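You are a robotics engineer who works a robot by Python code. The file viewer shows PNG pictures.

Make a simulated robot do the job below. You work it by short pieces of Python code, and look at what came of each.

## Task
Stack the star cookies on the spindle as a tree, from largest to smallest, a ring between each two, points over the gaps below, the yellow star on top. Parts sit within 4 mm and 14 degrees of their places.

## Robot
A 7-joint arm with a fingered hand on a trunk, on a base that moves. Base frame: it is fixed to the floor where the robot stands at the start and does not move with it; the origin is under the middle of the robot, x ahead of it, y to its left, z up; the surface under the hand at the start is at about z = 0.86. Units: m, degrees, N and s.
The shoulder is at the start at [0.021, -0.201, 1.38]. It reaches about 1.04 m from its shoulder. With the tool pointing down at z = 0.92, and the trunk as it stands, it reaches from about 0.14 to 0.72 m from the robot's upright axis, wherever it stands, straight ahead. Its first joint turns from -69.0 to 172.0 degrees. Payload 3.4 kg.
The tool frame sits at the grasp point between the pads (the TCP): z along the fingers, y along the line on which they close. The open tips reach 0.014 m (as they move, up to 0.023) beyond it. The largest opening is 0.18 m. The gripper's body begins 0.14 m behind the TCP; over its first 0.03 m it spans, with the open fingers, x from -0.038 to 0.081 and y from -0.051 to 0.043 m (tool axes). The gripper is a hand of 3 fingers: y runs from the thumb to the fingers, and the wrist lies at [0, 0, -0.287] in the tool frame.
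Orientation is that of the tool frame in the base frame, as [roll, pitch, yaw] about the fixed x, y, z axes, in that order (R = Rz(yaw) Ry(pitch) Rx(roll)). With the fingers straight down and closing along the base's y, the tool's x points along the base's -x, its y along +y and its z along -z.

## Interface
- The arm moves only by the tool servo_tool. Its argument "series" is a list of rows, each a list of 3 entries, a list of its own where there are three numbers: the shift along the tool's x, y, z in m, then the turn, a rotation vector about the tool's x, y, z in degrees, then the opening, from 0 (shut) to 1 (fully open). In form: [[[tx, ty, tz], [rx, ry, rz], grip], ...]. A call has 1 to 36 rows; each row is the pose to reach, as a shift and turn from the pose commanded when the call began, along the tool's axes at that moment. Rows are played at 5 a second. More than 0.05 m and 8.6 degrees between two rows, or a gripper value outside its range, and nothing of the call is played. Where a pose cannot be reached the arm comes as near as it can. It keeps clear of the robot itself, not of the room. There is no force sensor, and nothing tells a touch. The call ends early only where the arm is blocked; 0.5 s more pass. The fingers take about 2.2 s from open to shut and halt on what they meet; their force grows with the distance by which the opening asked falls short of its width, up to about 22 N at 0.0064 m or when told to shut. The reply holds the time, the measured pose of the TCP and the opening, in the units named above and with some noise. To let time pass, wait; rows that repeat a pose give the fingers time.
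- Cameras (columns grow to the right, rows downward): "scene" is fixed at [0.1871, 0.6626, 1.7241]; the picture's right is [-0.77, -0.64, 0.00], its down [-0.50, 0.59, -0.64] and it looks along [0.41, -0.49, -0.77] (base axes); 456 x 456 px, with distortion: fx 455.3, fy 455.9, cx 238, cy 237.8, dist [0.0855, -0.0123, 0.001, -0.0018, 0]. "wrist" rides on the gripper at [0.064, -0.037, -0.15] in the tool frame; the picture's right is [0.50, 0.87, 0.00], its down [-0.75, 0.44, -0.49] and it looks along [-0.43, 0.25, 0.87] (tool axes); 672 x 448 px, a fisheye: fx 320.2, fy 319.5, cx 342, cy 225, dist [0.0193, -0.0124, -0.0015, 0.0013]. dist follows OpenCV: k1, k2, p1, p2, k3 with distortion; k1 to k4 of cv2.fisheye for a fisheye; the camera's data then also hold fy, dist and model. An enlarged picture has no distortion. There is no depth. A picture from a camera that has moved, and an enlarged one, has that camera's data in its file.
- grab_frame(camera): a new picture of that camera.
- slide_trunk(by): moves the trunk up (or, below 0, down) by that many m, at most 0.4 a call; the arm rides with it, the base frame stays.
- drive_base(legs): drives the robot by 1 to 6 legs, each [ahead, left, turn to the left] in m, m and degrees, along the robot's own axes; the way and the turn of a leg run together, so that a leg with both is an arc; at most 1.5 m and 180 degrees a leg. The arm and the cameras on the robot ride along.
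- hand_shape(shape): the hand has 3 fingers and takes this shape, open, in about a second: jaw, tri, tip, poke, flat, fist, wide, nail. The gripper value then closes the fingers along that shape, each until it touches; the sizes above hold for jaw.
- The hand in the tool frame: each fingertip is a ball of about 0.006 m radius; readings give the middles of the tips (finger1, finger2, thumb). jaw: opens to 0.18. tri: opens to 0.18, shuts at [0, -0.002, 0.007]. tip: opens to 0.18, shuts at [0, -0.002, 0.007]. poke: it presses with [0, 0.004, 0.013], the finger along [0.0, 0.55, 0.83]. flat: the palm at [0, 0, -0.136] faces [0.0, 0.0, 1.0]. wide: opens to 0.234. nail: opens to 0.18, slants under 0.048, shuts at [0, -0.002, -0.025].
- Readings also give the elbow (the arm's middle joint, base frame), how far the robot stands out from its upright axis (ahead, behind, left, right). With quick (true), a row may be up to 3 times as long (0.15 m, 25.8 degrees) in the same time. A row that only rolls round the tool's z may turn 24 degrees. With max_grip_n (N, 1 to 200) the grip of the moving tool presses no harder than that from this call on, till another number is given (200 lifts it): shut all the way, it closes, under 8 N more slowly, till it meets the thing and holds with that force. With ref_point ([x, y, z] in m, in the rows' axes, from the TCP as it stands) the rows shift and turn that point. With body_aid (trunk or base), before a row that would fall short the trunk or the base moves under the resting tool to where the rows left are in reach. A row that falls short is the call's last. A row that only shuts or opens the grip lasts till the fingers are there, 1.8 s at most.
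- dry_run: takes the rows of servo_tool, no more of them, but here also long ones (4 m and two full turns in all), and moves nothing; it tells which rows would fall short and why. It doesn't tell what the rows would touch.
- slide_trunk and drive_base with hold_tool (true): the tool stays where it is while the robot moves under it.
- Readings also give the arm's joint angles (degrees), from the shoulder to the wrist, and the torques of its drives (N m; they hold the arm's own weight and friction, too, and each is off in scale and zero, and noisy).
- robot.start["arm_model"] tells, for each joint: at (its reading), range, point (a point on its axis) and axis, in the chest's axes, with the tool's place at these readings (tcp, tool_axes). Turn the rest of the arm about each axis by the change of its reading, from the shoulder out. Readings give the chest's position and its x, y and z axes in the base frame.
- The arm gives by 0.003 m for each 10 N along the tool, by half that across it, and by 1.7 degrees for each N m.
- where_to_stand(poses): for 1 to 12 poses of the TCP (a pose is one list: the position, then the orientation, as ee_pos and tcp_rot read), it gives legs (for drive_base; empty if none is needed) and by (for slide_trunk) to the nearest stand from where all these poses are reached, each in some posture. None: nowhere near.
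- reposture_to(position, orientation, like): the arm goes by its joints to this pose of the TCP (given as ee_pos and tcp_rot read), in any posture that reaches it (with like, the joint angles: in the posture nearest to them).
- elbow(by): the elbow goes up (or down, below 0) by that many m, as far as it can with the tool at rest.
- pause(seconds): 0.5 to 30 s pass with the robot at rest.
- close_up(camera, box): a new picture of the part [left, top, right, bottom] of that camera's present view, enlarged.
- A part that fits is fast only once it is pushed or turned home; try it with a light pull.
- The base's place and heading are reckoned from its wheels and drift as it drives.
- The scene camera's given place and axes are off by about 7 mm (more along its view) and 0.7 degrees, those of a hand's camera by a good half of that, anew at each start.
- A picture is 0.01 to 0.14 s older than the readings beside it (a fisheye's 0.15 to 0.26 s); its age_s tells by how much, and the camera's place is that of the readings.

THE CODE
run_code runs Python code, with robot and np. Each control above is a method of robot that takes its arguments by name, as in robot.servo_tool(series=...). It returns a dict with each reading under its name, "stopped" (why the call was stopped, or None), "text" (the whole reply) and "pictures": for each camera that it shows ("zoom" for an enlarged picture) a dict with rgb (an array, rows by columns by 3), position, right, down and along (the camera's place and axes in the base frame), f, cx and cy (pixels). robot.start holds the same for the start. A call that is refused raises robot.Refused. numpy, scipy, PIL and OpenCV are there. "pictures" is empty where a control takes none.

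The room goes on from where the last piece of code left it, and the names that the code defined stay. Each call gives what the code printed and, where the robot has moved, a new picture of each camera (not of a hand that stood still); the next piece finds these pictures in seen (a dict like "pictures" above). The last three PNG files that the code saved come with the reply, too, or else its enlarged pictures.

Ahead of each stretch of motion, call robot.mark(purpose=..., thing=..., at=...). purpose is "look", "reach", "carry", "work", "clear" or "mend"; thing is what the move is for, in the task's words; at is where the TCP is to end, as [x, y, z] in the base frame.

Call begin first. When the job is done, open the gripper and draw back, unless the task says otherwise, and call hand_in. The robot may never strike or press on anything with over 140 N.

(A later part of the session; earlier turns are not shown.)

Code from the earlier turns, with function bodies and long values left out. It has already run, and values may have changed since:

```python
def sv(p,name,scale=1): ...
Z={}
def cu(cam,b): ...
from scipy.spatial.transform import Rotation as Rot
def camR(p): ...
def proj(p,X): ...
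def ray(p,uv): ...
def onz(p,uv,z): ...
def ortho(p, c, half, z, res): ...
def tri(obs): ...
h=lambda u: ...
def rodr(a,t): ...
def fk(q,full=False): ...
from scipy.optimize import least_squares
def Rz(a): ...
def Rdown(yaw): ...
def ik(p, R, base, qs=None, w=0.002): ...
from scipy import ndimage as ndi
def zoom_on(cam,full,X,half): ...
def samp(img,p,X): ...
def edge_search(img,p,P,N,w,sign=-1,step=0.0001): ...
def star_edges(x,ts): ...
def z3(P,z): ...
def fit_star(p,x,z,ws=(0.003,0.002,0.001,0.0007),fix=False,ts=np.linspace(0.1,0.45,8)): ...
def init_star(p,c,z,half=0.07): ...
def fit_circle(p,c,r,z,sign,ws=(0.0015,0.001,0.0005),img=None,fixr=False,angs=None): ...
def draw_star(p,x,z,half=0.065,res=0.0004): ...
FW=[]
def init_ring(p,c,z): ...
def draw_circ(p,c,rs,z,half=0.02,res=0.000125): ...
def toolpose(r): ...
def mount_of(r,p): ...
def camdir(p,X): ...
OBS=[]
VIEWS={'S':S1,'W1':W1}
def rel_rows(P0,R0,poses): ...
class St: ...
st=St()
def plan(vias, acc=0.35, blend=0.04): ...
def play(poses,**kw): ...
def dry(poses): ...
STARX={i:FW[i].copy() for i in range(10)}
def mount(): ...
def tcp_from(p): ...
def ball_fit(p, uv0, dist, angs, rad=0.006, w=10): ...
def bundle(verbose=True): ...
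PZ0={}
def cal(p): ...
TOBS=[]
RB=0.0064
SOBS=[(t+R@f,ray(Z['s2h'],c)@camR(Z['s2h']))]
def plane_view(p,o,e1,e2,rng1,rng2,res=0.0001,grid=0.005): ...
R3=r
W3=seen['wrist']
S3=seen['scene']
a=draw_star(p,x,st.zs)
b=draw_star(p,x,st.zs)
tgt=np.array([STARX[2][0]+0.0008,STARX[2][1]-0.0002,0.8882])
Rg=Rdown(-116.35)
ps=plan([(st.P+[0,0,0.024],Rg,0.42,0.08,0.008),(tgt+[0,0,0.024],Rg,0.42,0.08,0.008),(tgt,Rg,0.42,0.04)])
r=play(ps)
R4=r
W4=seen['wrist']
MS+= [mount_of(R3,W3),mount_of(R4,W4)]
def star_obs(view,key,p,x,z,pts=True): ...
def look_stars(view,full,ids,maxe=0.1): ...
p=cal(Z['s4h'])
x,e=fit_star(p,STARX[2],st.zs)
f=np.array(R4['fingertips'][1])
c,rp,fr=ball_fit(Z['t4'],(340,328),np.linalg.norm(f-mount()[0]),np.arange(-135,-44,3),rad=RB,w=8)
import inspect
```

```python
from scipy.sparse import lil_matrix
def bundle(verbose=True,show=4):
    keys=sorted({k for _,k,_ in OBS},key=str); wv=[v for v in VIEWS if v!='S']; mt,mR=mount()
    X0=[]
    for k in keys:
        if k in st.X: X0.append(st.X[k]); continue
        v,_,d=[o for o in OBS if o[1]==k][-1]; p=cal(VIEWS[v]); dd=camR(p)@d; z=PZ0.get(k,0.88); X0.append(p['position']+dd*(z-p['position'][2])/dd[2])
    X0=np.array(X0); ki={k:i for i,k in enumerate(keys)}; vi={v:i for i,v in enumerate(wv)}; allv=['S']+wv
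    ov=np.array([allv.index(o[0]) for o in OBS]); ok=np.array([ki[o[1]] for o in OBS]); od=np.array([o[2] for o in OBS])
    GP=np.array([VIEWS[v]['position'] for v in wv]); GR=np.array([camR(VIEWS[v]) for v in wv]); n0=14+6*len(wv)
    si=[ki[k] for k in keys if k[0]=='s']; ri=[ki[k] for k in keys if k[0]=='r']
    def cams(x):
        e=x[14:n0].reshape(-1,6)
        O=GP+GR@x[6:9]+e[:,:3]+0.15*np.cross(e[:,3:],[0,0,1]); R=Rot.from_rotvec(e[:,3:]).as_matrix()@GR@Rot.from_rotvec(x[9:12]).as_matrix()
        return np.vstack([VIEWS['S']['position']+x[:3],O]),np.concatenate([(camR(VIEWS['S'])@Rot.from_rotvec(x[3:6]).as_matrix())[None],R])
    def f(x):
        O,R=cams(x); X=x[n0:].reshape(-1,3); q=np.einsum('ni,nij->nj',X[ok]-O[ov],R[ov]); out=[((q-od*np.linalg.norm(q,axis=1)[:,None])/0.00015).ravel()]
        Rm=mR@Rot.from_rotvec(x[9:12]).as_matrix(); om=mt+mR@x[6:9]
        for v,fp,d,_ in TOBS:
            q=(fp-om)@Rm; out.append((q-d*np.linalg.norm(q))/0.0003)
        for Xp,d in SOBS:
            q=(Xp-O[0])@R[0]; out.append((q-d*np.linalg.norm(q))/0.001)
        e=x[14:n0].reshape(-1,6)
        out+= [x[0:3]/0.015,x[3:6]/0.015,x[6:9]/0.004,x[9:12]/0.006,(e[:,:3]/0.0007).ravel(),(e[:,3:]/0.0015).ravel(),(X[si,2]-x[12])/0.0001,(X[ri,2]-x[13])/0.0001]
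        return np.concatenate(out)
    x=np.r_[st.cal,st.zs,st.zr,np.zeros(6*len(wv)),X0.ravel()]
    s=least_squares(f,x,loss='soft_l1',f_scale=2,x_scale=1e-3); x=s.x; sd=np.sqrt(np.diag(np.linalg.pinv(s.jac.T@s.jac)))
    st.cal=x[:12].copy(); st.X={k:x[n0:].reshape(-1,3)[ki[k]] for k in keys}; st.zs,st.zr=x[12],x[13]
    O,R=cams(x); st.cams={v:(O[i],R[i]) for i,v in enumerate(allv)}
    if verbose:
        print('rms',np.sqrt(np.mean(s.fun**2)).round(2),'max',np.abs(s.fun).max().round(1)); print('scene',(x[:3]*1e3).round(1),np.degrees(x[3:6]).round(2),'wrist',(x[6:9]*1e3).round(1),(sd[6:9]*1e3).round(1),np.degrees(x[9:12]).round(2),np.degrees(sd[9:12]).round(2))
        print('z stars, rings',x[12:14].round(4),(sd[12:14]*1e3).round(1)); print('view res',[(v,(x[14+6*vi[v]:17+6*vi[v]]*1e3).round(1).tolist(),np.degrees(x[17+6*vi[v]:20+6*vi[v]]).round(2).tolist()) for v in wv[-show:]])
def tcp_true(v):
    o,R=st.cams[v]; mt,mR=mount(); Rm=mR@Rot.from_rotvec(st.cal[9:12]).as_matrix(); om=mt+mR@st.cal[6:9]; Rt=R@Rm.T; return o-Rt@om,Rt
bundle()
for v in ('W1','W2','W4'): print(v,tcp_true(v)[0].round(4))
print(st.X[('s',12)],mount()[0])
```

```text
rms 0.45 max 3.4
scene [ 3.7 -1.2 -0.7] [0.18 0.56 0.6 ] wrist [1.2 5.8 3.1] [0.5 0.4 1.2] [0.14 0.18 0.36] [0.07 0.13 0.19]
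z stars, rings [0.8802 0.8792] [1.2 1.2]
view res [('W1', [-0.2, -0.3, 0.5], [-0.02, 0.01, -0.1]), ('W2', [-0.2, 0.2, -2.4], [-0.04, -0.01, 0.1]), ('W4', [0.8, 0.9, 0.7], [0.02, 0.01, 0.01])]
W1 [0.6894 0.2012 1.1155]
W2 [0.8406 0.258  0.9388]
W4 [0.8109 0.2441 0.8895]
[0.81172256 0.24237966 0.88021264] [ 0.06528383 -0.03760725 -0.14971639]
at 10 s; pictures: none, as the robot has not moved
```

```python
tgt=st.P+np.array([0.0006,-0.0014,-0.0039])
robot.mark(purpose='reach',thing='largest star cookie',at=tgt.tolist())
ps=[((st.P+tgt)/2,Rg,0.42),(tgt,Rg,0.42),(tgt,Rg,0.0)]
r=play(ps,max_grip_n=8); print(r['joint torques'])
def grab():
    W=robot.grab_frame(camera='wrist')['pictures']['wrist']; MS.append(mount_of(st.last,W)); return W
W5=grab(); print(tcp_from(W5)[0])
Z['t5']=cu('wrist',[290,200,390,300]); sv(Z['t5'],'z1.png',1)
Z['s5h']=cu('scene',[110,194,186,270]); sv(Z['s5h'],'z2.png',2)
Z['t5b']=cu('wrist',[220,60,470,300]); sv(Z['t5b'],'z3.png',1.3)
def intool(p):
    # picture with its camera in the tool frame
    mt,mR=mount(); q=dict(p); q['position']=mt+mR@st.cal[6:9]; R=mR@Rot.from_rotvec(st.cal[9:12]).as_matrix()
    F=np.diag([1.,-1,-1]); q['position']=F@q['position']; q['right'],q['down'],q['along']=(F@R).T; return q   # frame: x, -y, -z of the tool
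def held_star(p,i,z0=-0.005,yaw0=0):
    q=intool(p); x=np.array([0,0,yaw0,*STARX[i][3:]]); z=z0
    for k in range(3):
        x,e=fit_star(q,x,z); s=STARX[i][4]/x[4]*0.5+STARX[i][3]/x[3]*0.5; o=q['position']; z=o[2]+(z-o[2])*s; x[:2]=o[:2]+(x[:2]-o[:2])*s; x[3:]*=s
    return x,z,e
x,z,e=held_star(Z['t5b'],2); print('in hand',(x*[1e3,1e3,180/np.pi,1e3,1e3]).round(2),z,e)
x,z,e=held_star(Z['t4b'],2,-0.009); print('before',(x*[1e3,1e3,180/np.pi,1e3,1e3]).round(2),z,e)
x,z,e=held_star(Z['t3b'],2,-0.011) if 0 else (0,0,0)
```

```text
3 rows t 12.0 stopped None pos [0.8124 0.2408 0.8845] err mm [-0.9 -0.9  0.2] rot [180.0, -0.1, -116.4] gap 0.0588
  tips [[0.0309, 0.0183, 0.0073], [-0.031, 0.0176, 0.0075], [-0.0007, -0.0351, 0.007]] q [68.7, 62.8, -91.9, 94.6, 77.7, -70.2, -44.4] elbow [0.8205, -0.1031, 1.3024]
  EXTRA {"joints allow a turn about the tool's z of": [220.0, -120.0]}
[17.44, 4.49, 8.73, 1.73, -0.65, -0.13, 0.41]
[0.81238304 0.24153568 0.88460945]
in hand [ 2.39 -0.18 -0.27 60.82 29.49] -0.0033373651519921776 0.029077428550955423
before [1.55e+00 1.68e+00 4.00e-02 6.10e+01 2.94e+01] -0.008199831020376552 0.05440883646213247
at 12 s; pictures: scene, wrist, z1.png, z2.png, z3.png
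```

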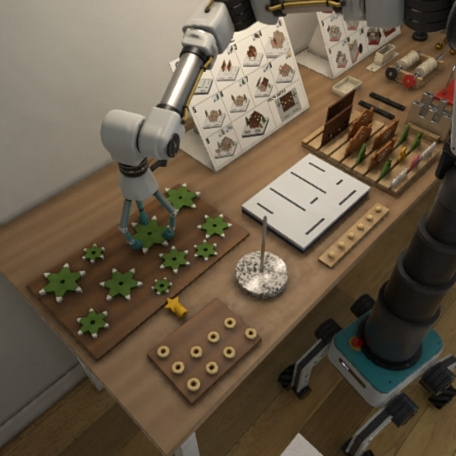

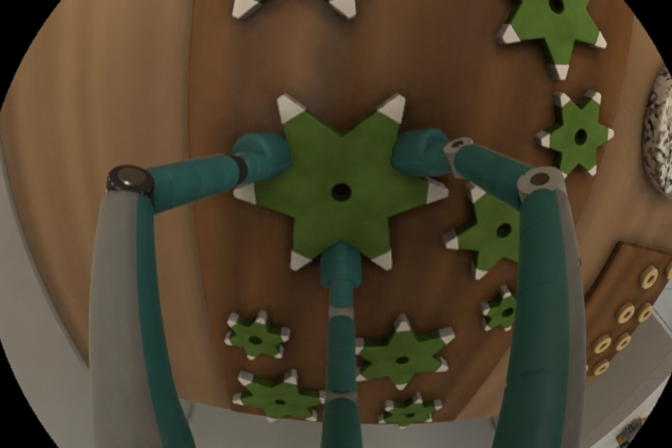

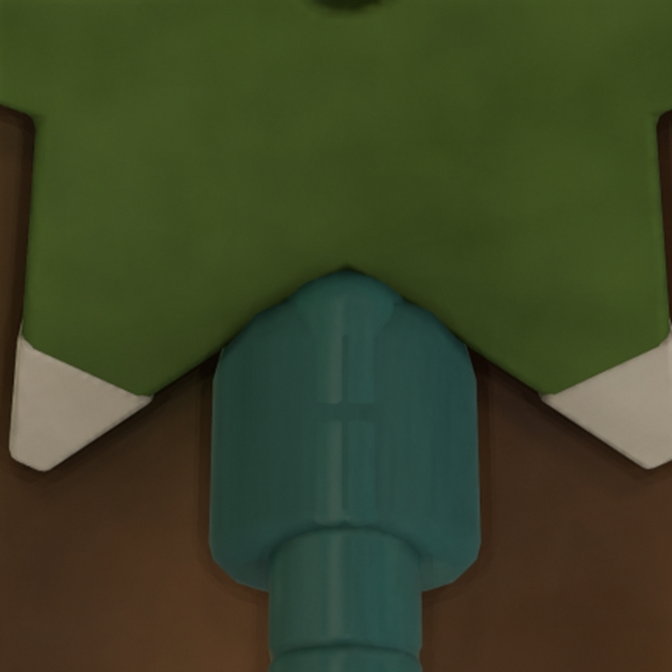

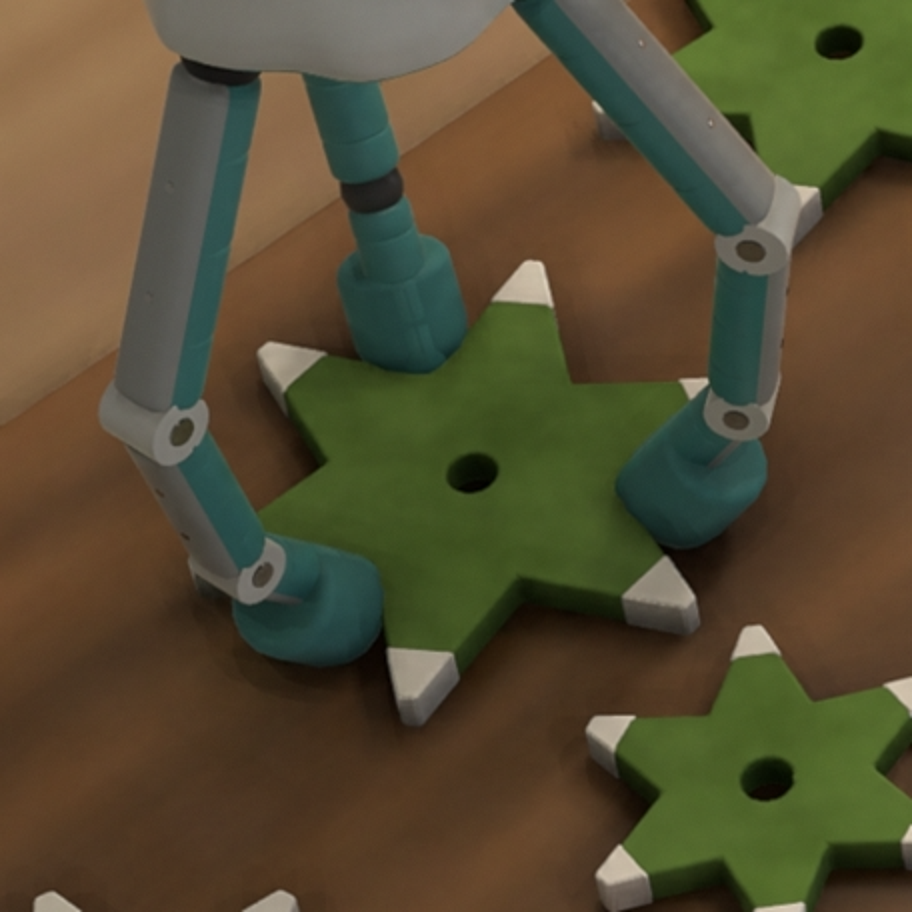

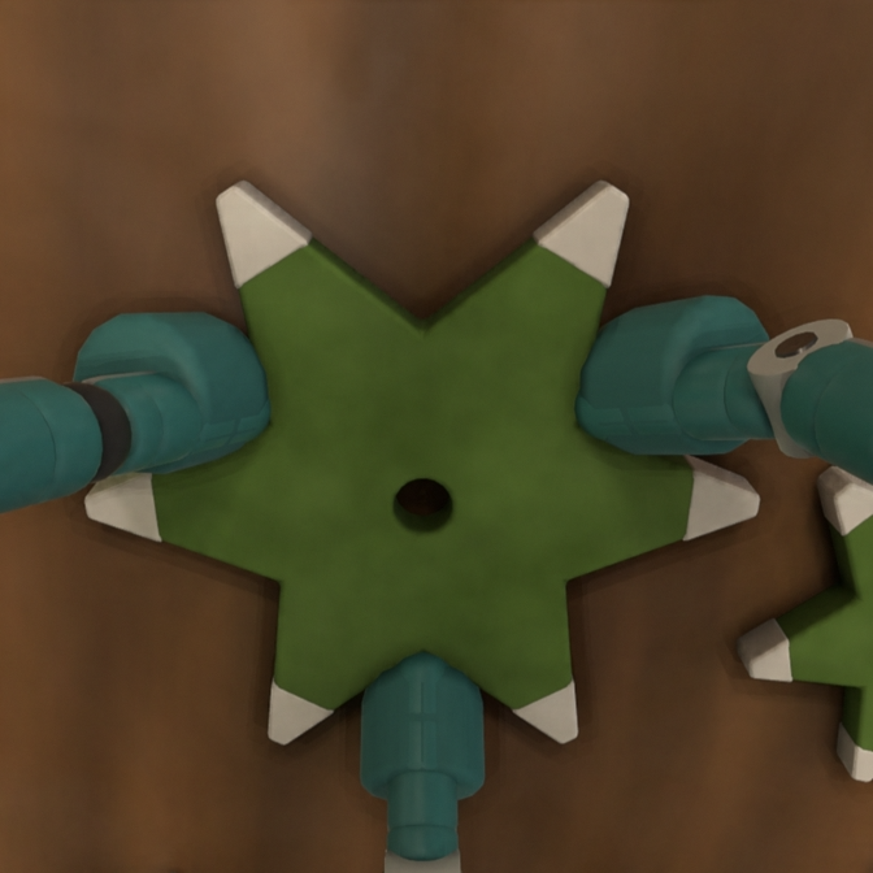

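```python
def with_pose(p,v):
    q=dict(p); o,R=st.cams[v]; q['position']=o; q['right'],q['down'],q['along']=R.T; return q
def shaft(p,xy,z0,z1,rad=0.004,w=0.003,n=40,show=False):
    # lateral offset of the shaft's middle from the vertical plane camera->xy, at heights z0..z1
    d=np.array(xy)-p['position'][:2]; d/=np.linalg.norm(d); nn=np.array([-d[1],d[0],0]); zs=np.linspace(z0,z1,n); P=np.c_[np.tile(xy,(n,1)),zs]
    s=np.arange(-rad-w,rad+w,0.0001); X=P[:,None,:]+s[None,:,None]*nn
    V=np.stack([samp(p['rgb'][...,c].astype(float),p,X) for c in range(3)],-1)
    G=np.linalg.norm(ndi.gaussian_filter1d(V,2.0,axis=1,order=1,mode='nearest'),axis=-1); G=G/(G.max(1,keepdims=True)+1.0)
    gm=G.mean(0); k=int(round(2*rad/0.0001)); best=None
    for kk in range(k-6,k+7):
        sc=np.sqrt(gm[:-kk]*gm[kk:]); j=sc.argmax()
        if best is None or sc[j]>best[0]: best=(sc[j],(s[j]+s[j+kk])/2,kk*0.00005)
    if show: return best,nn[:2],V
    return best,nn[:2]
ps_=with_pose(Z['sp'],'S'); pw_=with_pose(Z['wsp'],'W1')
xy=onz(ps_,h((438,760)),0.88)[:2]; print(xy)
for it in range(2):
    (q1,o1,r1),n1=shaft(ps_,xy,0.89,1.05); (q2,o2,r2),n2=shaft(pw_,xy,0.89,0.98,w=0.005)
    xy=xy+np.linalg.solve([n1,n2],[o1,o2]); print(q1,o1,r1,q2,o2,r2,xy)
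for z in np.arange(0.89,1.05,0.03): print(z,shaft(ps_,xy,z,z+0.03)[0],shaft(pw_,xy,z,z+0.03)[0])
SP=xy.copy()
d=np.r_[SP-ps_['position'][:2],0]; d/=np.linalg.norm(d); nn=np.array([d[1],-d[0],0])
a=plane_view(ps_,np.r_[SP,1.07],nn,np.array([0,0,-1.]),(-0.015,0.015),(-0.015,0.03),res=0.00005)
b=plane_view(ps_,np.r_[SP,0.88],nn,np.array([0,0,-1.]),(-0.015,0.015),(-0.025,0.02),res=0.00005)
sv(np.hstack([a,b]),'z1.png')
```

```text
[0.53202105 0.15844034]
0.7258349149672955 0.00010000000000001848 0.0039000000000000003 0.5460856078723975 -0.0009500000000000498 0.00385 [0.53143813 0.15947775]
0.7336239486675465 1.7780915628762273e-17 0.0039000000000000003 0.5592950422518729 -5.551115123125783e-17 0.0039000000000000003 [0.53143813 0.15947775]
0.89 (np.float64(0.6299799211332162), np.float64(5.0000000000018346e-05), 0.00395) (np.float64(0.49715586366130726), np.float64(-4.9999999999981917e-05), 0.00385)
0.92 (np.float64(0.7435194584936734), np.float64(1.7780915628762273e-17), 0.0039000000000000003) (np.float64(0.5822459235767297), np.float64(1.7780915628762273e-17), 0.0039000000000000003)
0.9500000000000001 (np.float64(0.8850274487248334), np.float64(1.7780915628762273e-17), 0.0039000000000000003) (np.float64(0.674238518247487), np.float64(1.7780915628762273e-17), 0.0039000000000000003)
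0.9800000000000001 (np.float64(0.845818685319689), np.float64(1.7780915628762273e-17), 0.0039000000000000003) (np.float64(0.47303551945994204), np.float64(5.0000000000018346e-05), 0.00395)
1.0100000000000002 (np.float64(0.6201037146092283), np.float64(1.8214596497756474e-17), 0.004) (np.float64(0.5612507782872259), np.float64(5.0000000000018346e-05), 0.00395)
1.04 (np.float64(0.5220666747864491), np.float64(1.7780915628762273e-17), 0.0039000000000000003) (np.float64(0.18797228549970182), np.float64(0.0005000000000000195), 0.0043)
at 12 s; pictures: z1.png
```

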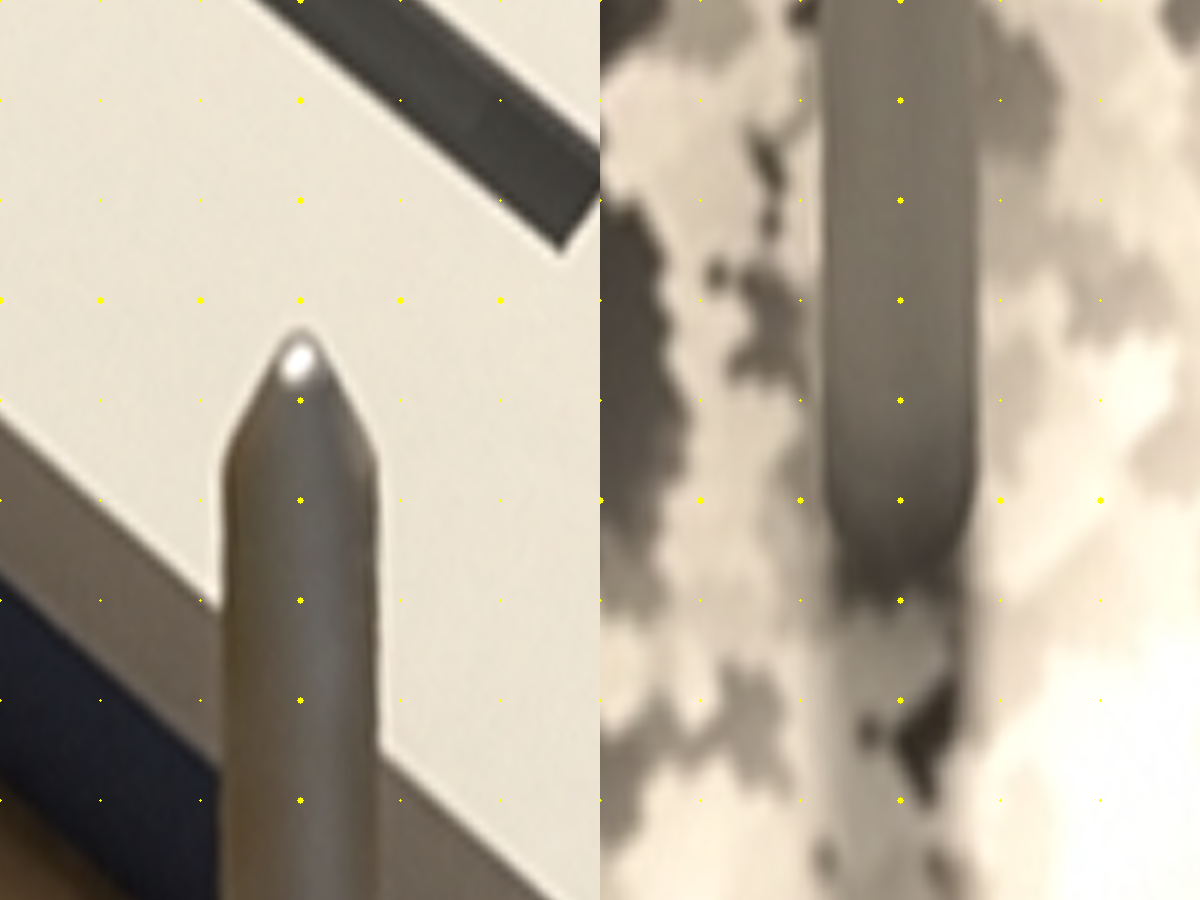

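```python
ZT=1.068; ZF=0.881
def to_spindle(yaw,off=(0,0),zh=1.094,v=0.22):
    P=st.P.copy(); Rp=Rdown(yaw); tgt=np.r_[SP+np.array(off),zh]; d=P[:2]-SP; L=np.linalg.norm(d); d/=L
    Rm=Rot.from_rotvec(0.8*Rot.from_matrix(Rp@st.R.T).as_rotvec()).as_matrix()@st.R
    return plan([(P+[0,0,0.05],st.R,st.g,0.09,0.03),(np.r_[SP+d*min(0.10,L*0.7),zh+0.028],Rm,st.g,v,0.05),(tgt+[0,0,0.02],Rp,st.g,0.15,0.02),(tgt,Rp,st.g,0.06)]),tgt
ps,tgt=to_spindle(-130,off=(0.001,0.001))
for p in ps: print(p[0].round(3),end=' ')
print(dry(ps))
robot.mark(purpose='carry',thing='largest star cookie',at=tgt.tolist())
r=play(ps)
W6=grab(); print(tcp_from(W6)[0],Rot.from_matrix(tcp_from(W6)[1]).as_euler('xyz',degrees=True))
Z['t6']=cu('wrist',[220,40,470,290]); sv(Z['t6'],'z1.png',1.3)
Z['s6']=cu('scene',[215,165,315,265]); sv(Z['s6'],'z2.png',2)
x,z,e=held_star(Z['t6'],2); print('in hand',(x*[1e3,1e3,180/np.pi,1e3,1e3]).round(2),z,e)
```

```text
[0.813 0.242 0.893] [0.813 0.242 0.911] [0.807 0.24  0.935] [0.784 0.233 0.964] [0.754 0.224 0.994] [0.725 0.216 1.024] [0.696 0.207 1.053] [0.666 0.199 1.083] [0.635 0.19  1.107] [0.603 0.181 1.117] [0.574 0.172 1.118] [0.547 0.165 1.115] [0.533 0.161 1.103] [0.532 0.16  1.094] every row is in reach
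14 rows t 15.6 stopped None pos [0.5303 0.1589 1.0959] err mm [-2.1 -1.6  1.9] rot [-180.0, -0.3, -129.9] gap 0.0588
  tips [[0.0309, 0.0183, 0.0073], [-0.031, 0.0176, 0.0075], [-0.0007, -0.0351, 0.007]] q [87.9, 58.7, -84.7, 141.5, 92.2, -93.2, 17.7] elbow [0.8138, -0.0638, 1.3643]
  EXTRA {"joints allow a turn about the tool's z of": [150.0, -190.0]}
[0.52991526 0.15965736 1.09526516] [-179.97731824   -0.41947841 -129.79537107]
in hand [ 2.17 -0.17 -0.27 61.02 29.39] -0.003995362125889523 0.05412883642443631
at 16 s; pictures: scene, wrist, z1.png, z2.png
```

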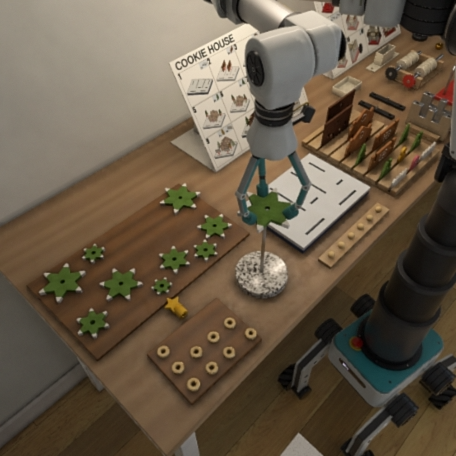

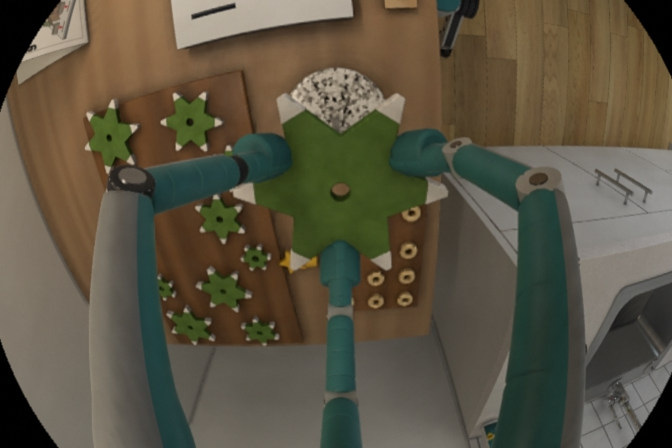

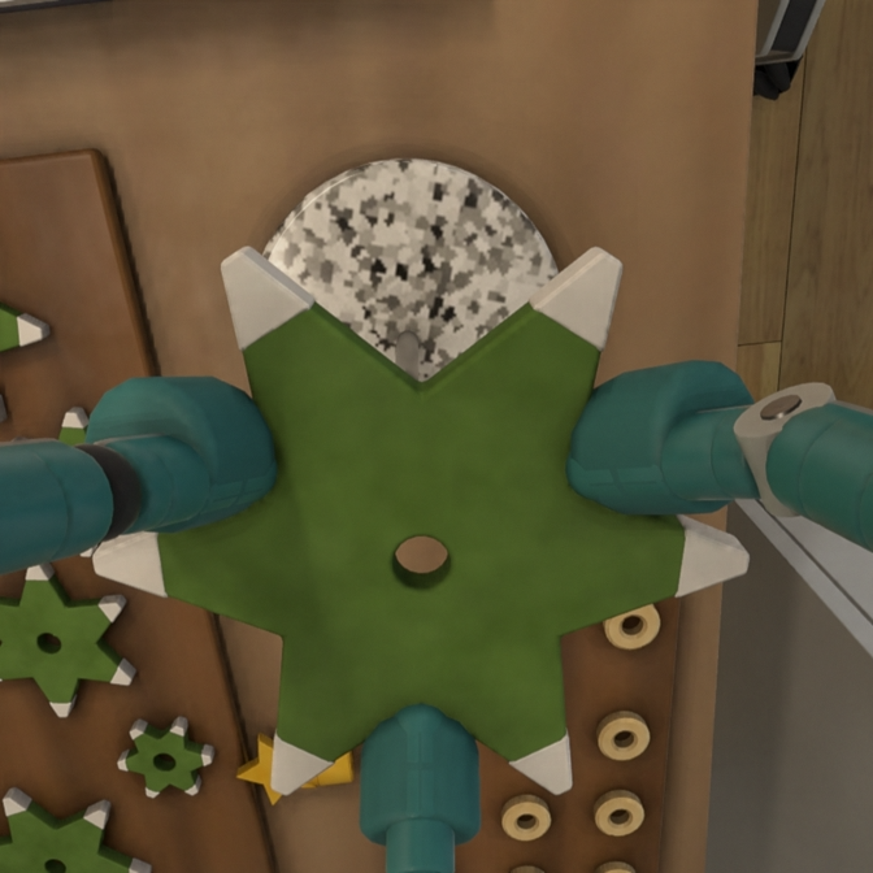

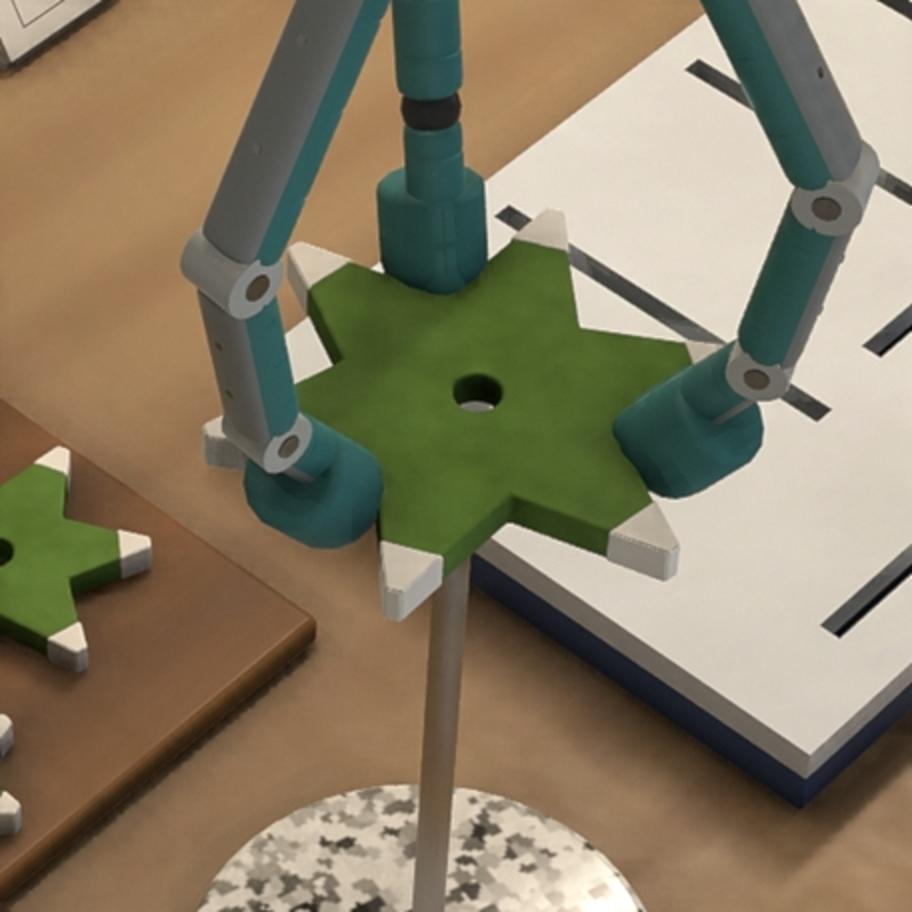

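```python
left_s=[3,0,4,9,7,5,8,1,6]; left_r=list(range(9))
def visible(full,X,m=25):
    c=(X-full['position'])@camR(full); uv=proj(full,X); H,W=full['rgb'].shape[:2]
    return m<uv[0]<W-m and m<uv[1]<H-m and np.hypot(uv[0]-342,uv[1]-225)<310
def frac_col(p,X,rad,kind):
    a=np.linspace(0,2*np.pi,24,endpoint=False); P=X+rad*np.c_[np.cos(a),np.sin(a),0*a]; uv=proj(p,P)
    R,G,B=[ndi.map_coordinates(p['rgb'][...,c].astype(float),[uv[:,1],uv[:,0]],order=1) for c in range(3)]
    if kind=='s': return np.mean((G>1.1*R)&(G>1.6*B))
    return np.mean((R>G)&(G>1.3*B)&(G>0.74*R)&(G>70))
def add_view(nm,full,verbose=True):
    VIEWS[nm]=full; cf=cal(full); used=[]
    for i in left_s:
        X=st.X[('s',i)]
        if not visible(cf,X) or frac_col(cf,X,0.009,'s')<0.7: continue
        p=cal(zoom_on('wrist',cf,X,STARX[i][3])); x0=np.r_[X[:2],STARX[i][2:]]; x,e=fit_star(p,x0,st.zs); hc,e2=fit_circle(p,x[:2],0.0052,st.zs,1)
        if e<0.1 and np.abs(hc[:2]-x[:2]).max()<0.0003 and np.abs(x[:2]-X[:2]).max()<0.007 and abs(x[4]/x0[4]-1)<0.04: OBS.append((nm,('s',i),camdir(p,[*x[:2],st.zs]))); used.append(('s',i,((x[:2]-X[:2])*1e3).round(1).tolist()))
    for i in left_r:
        X=st.X[('r',i)]
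        if not visible(cf,X) or frac_col(cf,X,0.0088,'r')<0.7: continue
        p=cal(zoom_on('wrist',cf,X,0.02))
        try: c=init_ring(p,X[:2],st.zr)
        except Exception: continue
        if np.abs(c-X[:2]).max()>0.005: c=X[:2]
        x,e=fit_circle(p,c,0.012,st.zr,-1,ws=(0.001,0.0005,0.0004))
        if e<0.04 and abs(x[2]-0.012)<0.0003 and np.abs(x[:2]-X[:2]).max()<0.006: OBS.append((nm,('r',i),camdir(p,[*x[:2],st.zr]))); used.append(('r',i,((x[:2]-X[:2])*1e3).round(1).tolist()))
    if verbose: print(nm,used)
    return len(used)
add_view('W6',W6)
zh=1.0915; ps6=cal(Z['s6']); x,e=fit_star(ps6,[SP[0]-0.002,SP[1]-0.002,np.radians(-130),*STARX[2][3:]],zh,ws=(0.005,0.003,0.002,0.001,0.0007)); print(x*[1,1,180/np.pi,1,1],e); OBS.append(('S',('h',6),camdir(ps6,[*x[:2],zh])))
pw6=cal(Z['t6']); x,e=fit_star(pw6,x,zh); print(x*[1,1,180/np.pi,1,1],e); OBS.append(('W6',('h',6),camdir(pw6,[*x[:2],zh]))); PZ0[('h',6)]=zh
bundle(show=5)
def refit_spindle():
    global SP
    ps_=with_pose(Z['sp'],'S'); pw_=with_pose(Z['wsp'],'W1'); xy=SP.copy()
    for it in range(2):
        (q1,o1,r1),n1=shaft(ps_,xy,0.89,1.05); (q2,o2,r2),n2=shaft(pw_,xy,0.89,0.98,w=0.005); xy=xy+np.linalg.solve([n1,n2],[o1,o2])
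    SP=xy
refit_spindle(); print('SP',SP,'hole',st.X[('h',6)],'tcp',tcp_true('W6')[0])
Z['t6f']=cu('wrist',[290,70,390,170]); print(shaft(with_pose(Z['t6f'],'W6'),SP,0.883,0.90), shaft(with_pose(Z['s6'],'S'),SP,0.95,1.02))
sv(Z['t6f'],'z1.png')
```

```text
W6 [('s', 3, [0.5, -2.9]), ('s', 0, [0.8, -4.0]), ('s', 4, [1.0, -3.4]), ('s', 9, [0.7, -2.6]), ('s', 7, [0.9, -2.7]), ('s', 5, [1.3, -3.9]), ('s', 1, [0.9, -3.7]), ('s', 6, [1.1, -3.0]), ('r', 4, [1.9, -2.7]), ('r', 6, [1.7, -2.5]), ('r', 8, [1.7, -2.3])]
[ 5.27483342e-01  1.60201623e-01 -1.29485702e+02  5.99684471e-02
  2.85048623e-02] 0.09057255712709054
[ 5.28345119e-01  1.57962144e-01 -1.30066541e+02  6.05816531e-02
  2.93232907e-02] 0.06774070951421482
rms 0.46 max 3.7
scene [ 2.9 -4.3 -2. ] [0.2  0.41 0.44] wrist [0.4 5.5 3. ] [0.4 0.4 1.2] [0.12 0.33 0.15] [0.06 0.1  0.14]
z stars, rings [0.8803 0.8792] [1. 1.]
view res [('W1', [0.0, -0.9, 0.2], [-0.06, -0.01, -0.14]), ('W2', [-0.4, 0.2, -2.6], [-0.06, -0.01, 0.07]), ('W4', [0.7, 0.8, 0.6], [0.01, 0.01, -0.02]), ('W6', [-0.2, 0.6, 0.3], [0.07, 0.0, 0.12])]
SP [0.53231953 0.15819034] hole [0.52843231 0.15870659 1.09096197] tcp [0.52959952 0.16023954 1.09568057]
((np.float64(0.4746031999191736), np.float64(-9.999999999998248e-05), 0.004), array([-0.97712442,  0.21266847])) ((np.float64(0.7283078377526683), np.float64(5.0000000000018346e-05), 0.00395), array([0.82514637, 0.56491899]))
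at 16 s; pictures: z1.png
```

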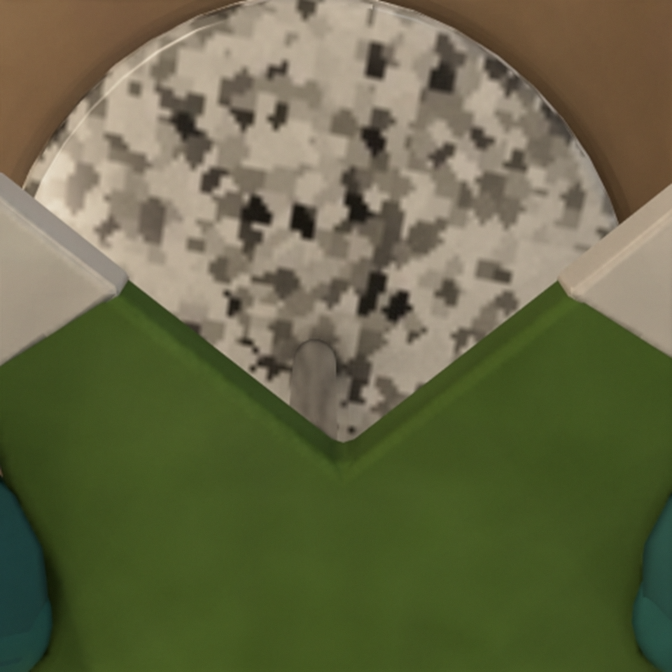

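```python
hc,e=fit_circle(with_pose(Z['s6'],'S'),st.X[('h',6)][:2],0.0052,st.X[('h',6)][2],1); print(hc,e)
err=st.X[('h',6)][:2]-SP
tgt=np.r_[st.P[:2]-err,1.074]; Rg=st.R
ps=plan([(np.r_[tgt[:2],1.087],Rg,0,0.03,0.003),(tgt,Rg,0,0.03)])
robot.mark(purpose='carry',thing='largest star cookie',at=[tgt[0],tgt[1],0.938])
r=play(ps); print(r['joint torques'])
W7=grab(); print(tcp_from(W7)[0],Rot.from_matrix(tcp_from(W7)[1]).as_euler('xyz',degrees=True))
Z['t7']=cu('wrist',[290,140,390,240]); sv(Z['t7'],'z1.png',1)
Z['s7']=cu('scene',[228,177,304,253]); sv(Z['s7'],'z2.png',2)
hc,e=fit_circle(with_pose(Z['s7'],'S'),SP,0.0052,r['ee_pos'][2]-0.0045,1); print((hc[:2]-SP)*1e3,e)
```

```text
[0.52897643 0.15801997 0.00523836] 0.02658568088861283
4 rows t 16.9 stopped None pos [0.5357 0.1602 1.0752] err mm [-0.6  0.2  1.2] rot [-180.0, -0.3, -129.9] gap 0.0588
  tips [[0.0309, 0.0183, 0.0073], [-0.031, 0.0176, 0.0075], [-0.0007, -0.0351, 0.007]] q [85.5, 59.4, -86.2, 141.3, 88.7, -91.9, 16.7] elbow [0.8177, -0.0703, 1.3523]
  EXTRA {"joints allow a turn about the tool's z of": [150.0, -180.0]}
[14.62, -0.08, 7.1, 0.66, -0.84, 0.03, 0.33]
[0.53642985 0.15916465 1.0748555 ] [-179.96446613   -0.44142809 -129.91400198]
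[ 2.06348657 -0.14449626] 0.02482923163179802
at 17 s; pictures: scene, wrist, z1.png, z2.png
```

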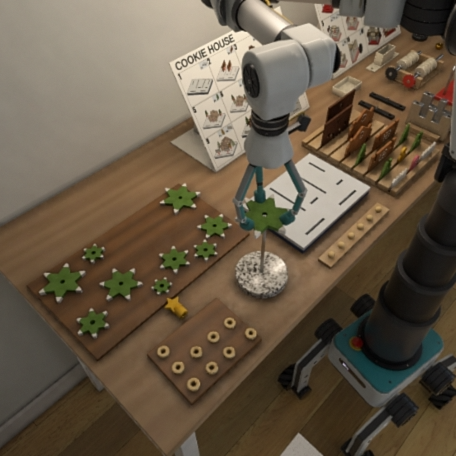

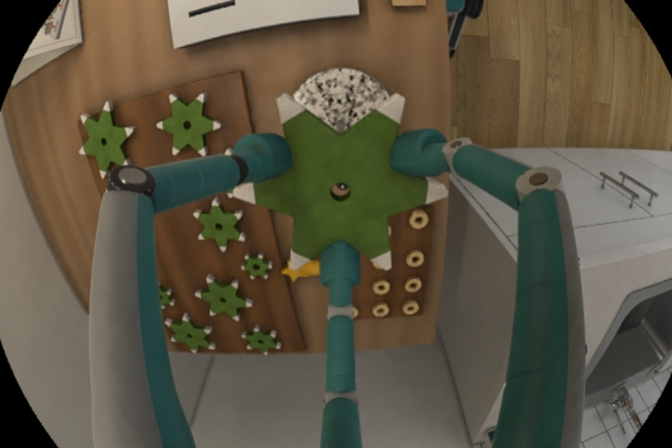

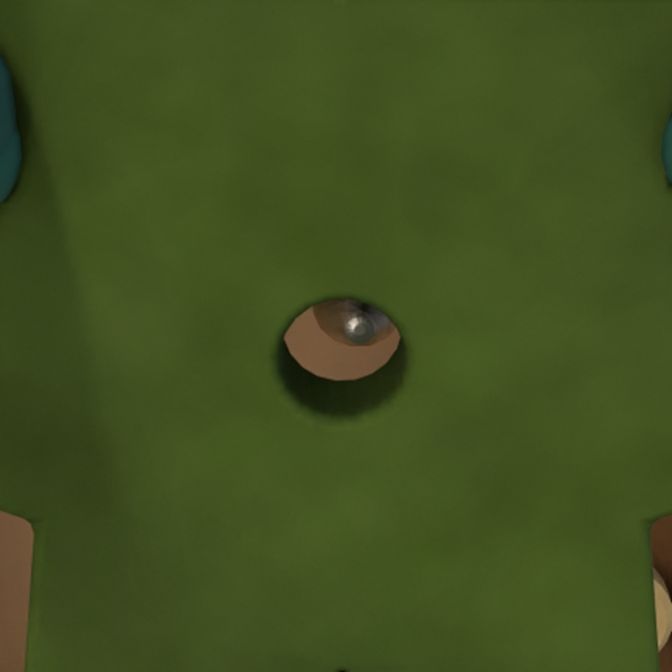

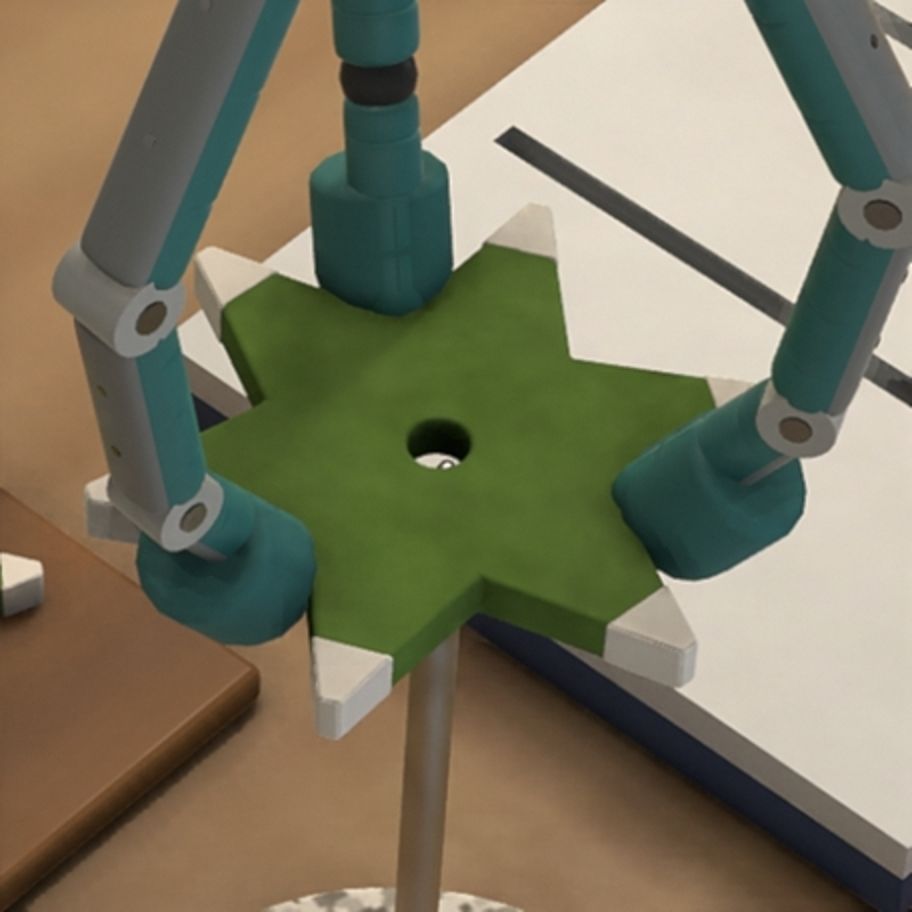

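```python
tgt=np.r_[st.P[:2]+[-0.0013,0],0.937]
ps=plan([(np.r_[tgt[:2],1.058],Rg,0,0.04,0.003),(tgt,Rg,0,0.11)])
print(dry(ps))
robot.mark(purpose='carry',thing='largest star cookie',at=tgt.tolist())
r=play(ps); print(r['joint torques'])
W8=grab(); print(tcp_from(W8)[0],Rot.from_matrix(tcp_from(W8)[1]).as_euler('xyz',degrees=True))
Z['t8']=cu('wrist',[220,60,470,448]); sv(Z['t8'],'z1.png',1)
Z['s8']=cu('scene',[205,185,325,305]); sv(Z['s8'],'z2.png',2)
```

```text
every row is in reach
9 rows t 19.2 stopped None pos [0.5343 0.1601 0.9379] err mm [-0.7  0.1  0.9] rot [179.9, -0.1, -129.9] gap 0.0588
  tips [[0.0309, 0.0176, 0.0067], [-0.0291, 0.0175, 0.0072], [-0.0007, -0.0351, 0.007]] q [70.6, 57.5, -96.7, 135.9, 65.7, -81.8, 15.6] elbow [0.8124, -0.0729, 1.2894]
  EXTRA {"joints allow a turn about the tool's z of": [160.0, -190.0]}
[15.09, 1.74, 7.06, 2.88, -1.02, 0.06, 0.33]
[0.53424628 0.16129084 0.93785608] [ 1.79645641e+02 -7.48980529e-02 -1.29797912e+02]
at 19 s; pictures: scene, wrist, z1.png, z2.png
```

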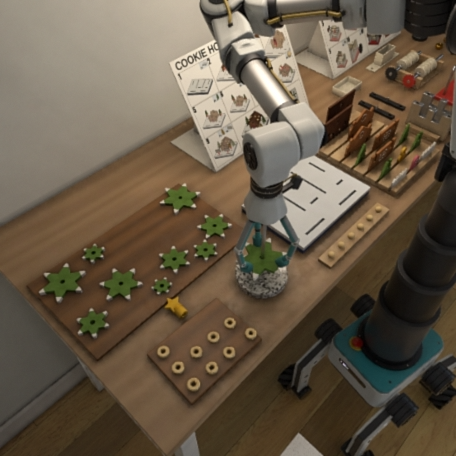

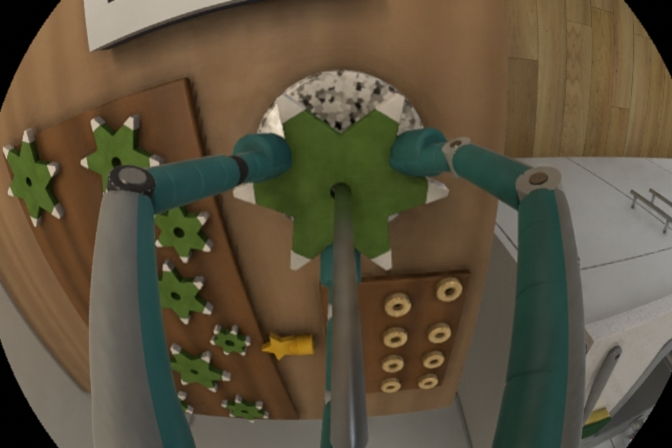

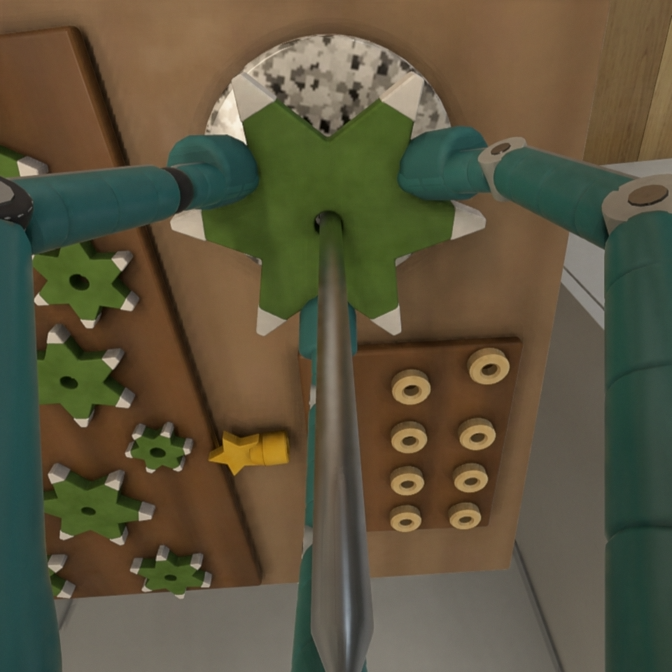

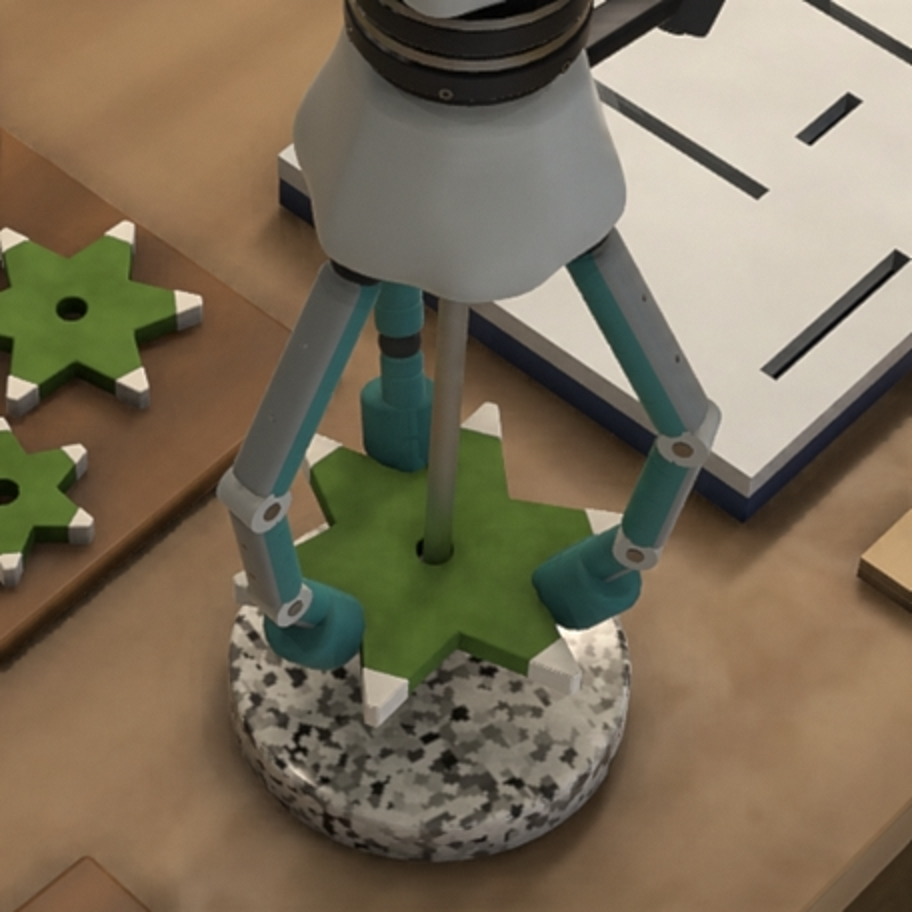

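```python
def release(g,thing,zup=1.10,wait=1):
    P=st.P.copy(); R=st.R; top=np.r_[P[:2],max(zup,P[2]+0.02)]
    robot.mark(purpose='clear',thing=thing,at=top.tolist())
    g0=st.g; st.g=g
    ps=[(P,R,g)]*wait+plan([(top,R,g,0.2)]); st.g=g0
    return play(ps)
r=release(0.42,'largest star cookie',wait=2)
W9=grab()
Z['t9']=cu('wrist',[270,50,410,190]); sv(Z['t9'],'z1.png',1)
Z['s9']=cu('scene',[222,228,302,308]); sv(Z['s9'],'z2.png',2)
p=with_pose(Z['s9'],'S'); x,e=fit_star(p,[*SP,np.radians(-130),*STARX[2][3:]],ZF+0.008,ws=(0.005,0.003,0.002,0.001,0.0007)); print((x[:2]-SP)*1e3,np.degrees(x[2]),x[3:],e, shaft(p,SP,0.9,1.0)[0])
sv(draw_star(p,x,ZF+0.008),'z3.png',2)
```

```text
9 rows t 22.4 stopped None pos [0.535  0.1597 1.1008] err mm [-0.  -0.3  0.8] rot [-179.9, 0.0, -129.8] gap 0.0757
  tips [[0.0389, 0.0218, 0.0067], [-0.038, 0.0218, 0.0072], [0.0005, -0.0441, 0.0065]] q [87.1, 59.2, -83.0, 141.5, 92.4, -94.2, 17.2] elbow [0.8132, -0.066, 1.3663]
  EXTRA {"joints allow a turn about the tool's z of": [150.0, -180.0]}
[ 1.33373508 -1.08913241] -129.3780075445281 [0.06144423 0.02948808] 0.045098334149682485 (np.float64(0.6851073323811023), np.float64(5.0000000000018346e-05), 0.00395)
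at 22 s; pictures: scene, wrist, z1.png, z2.png, z3.png
```

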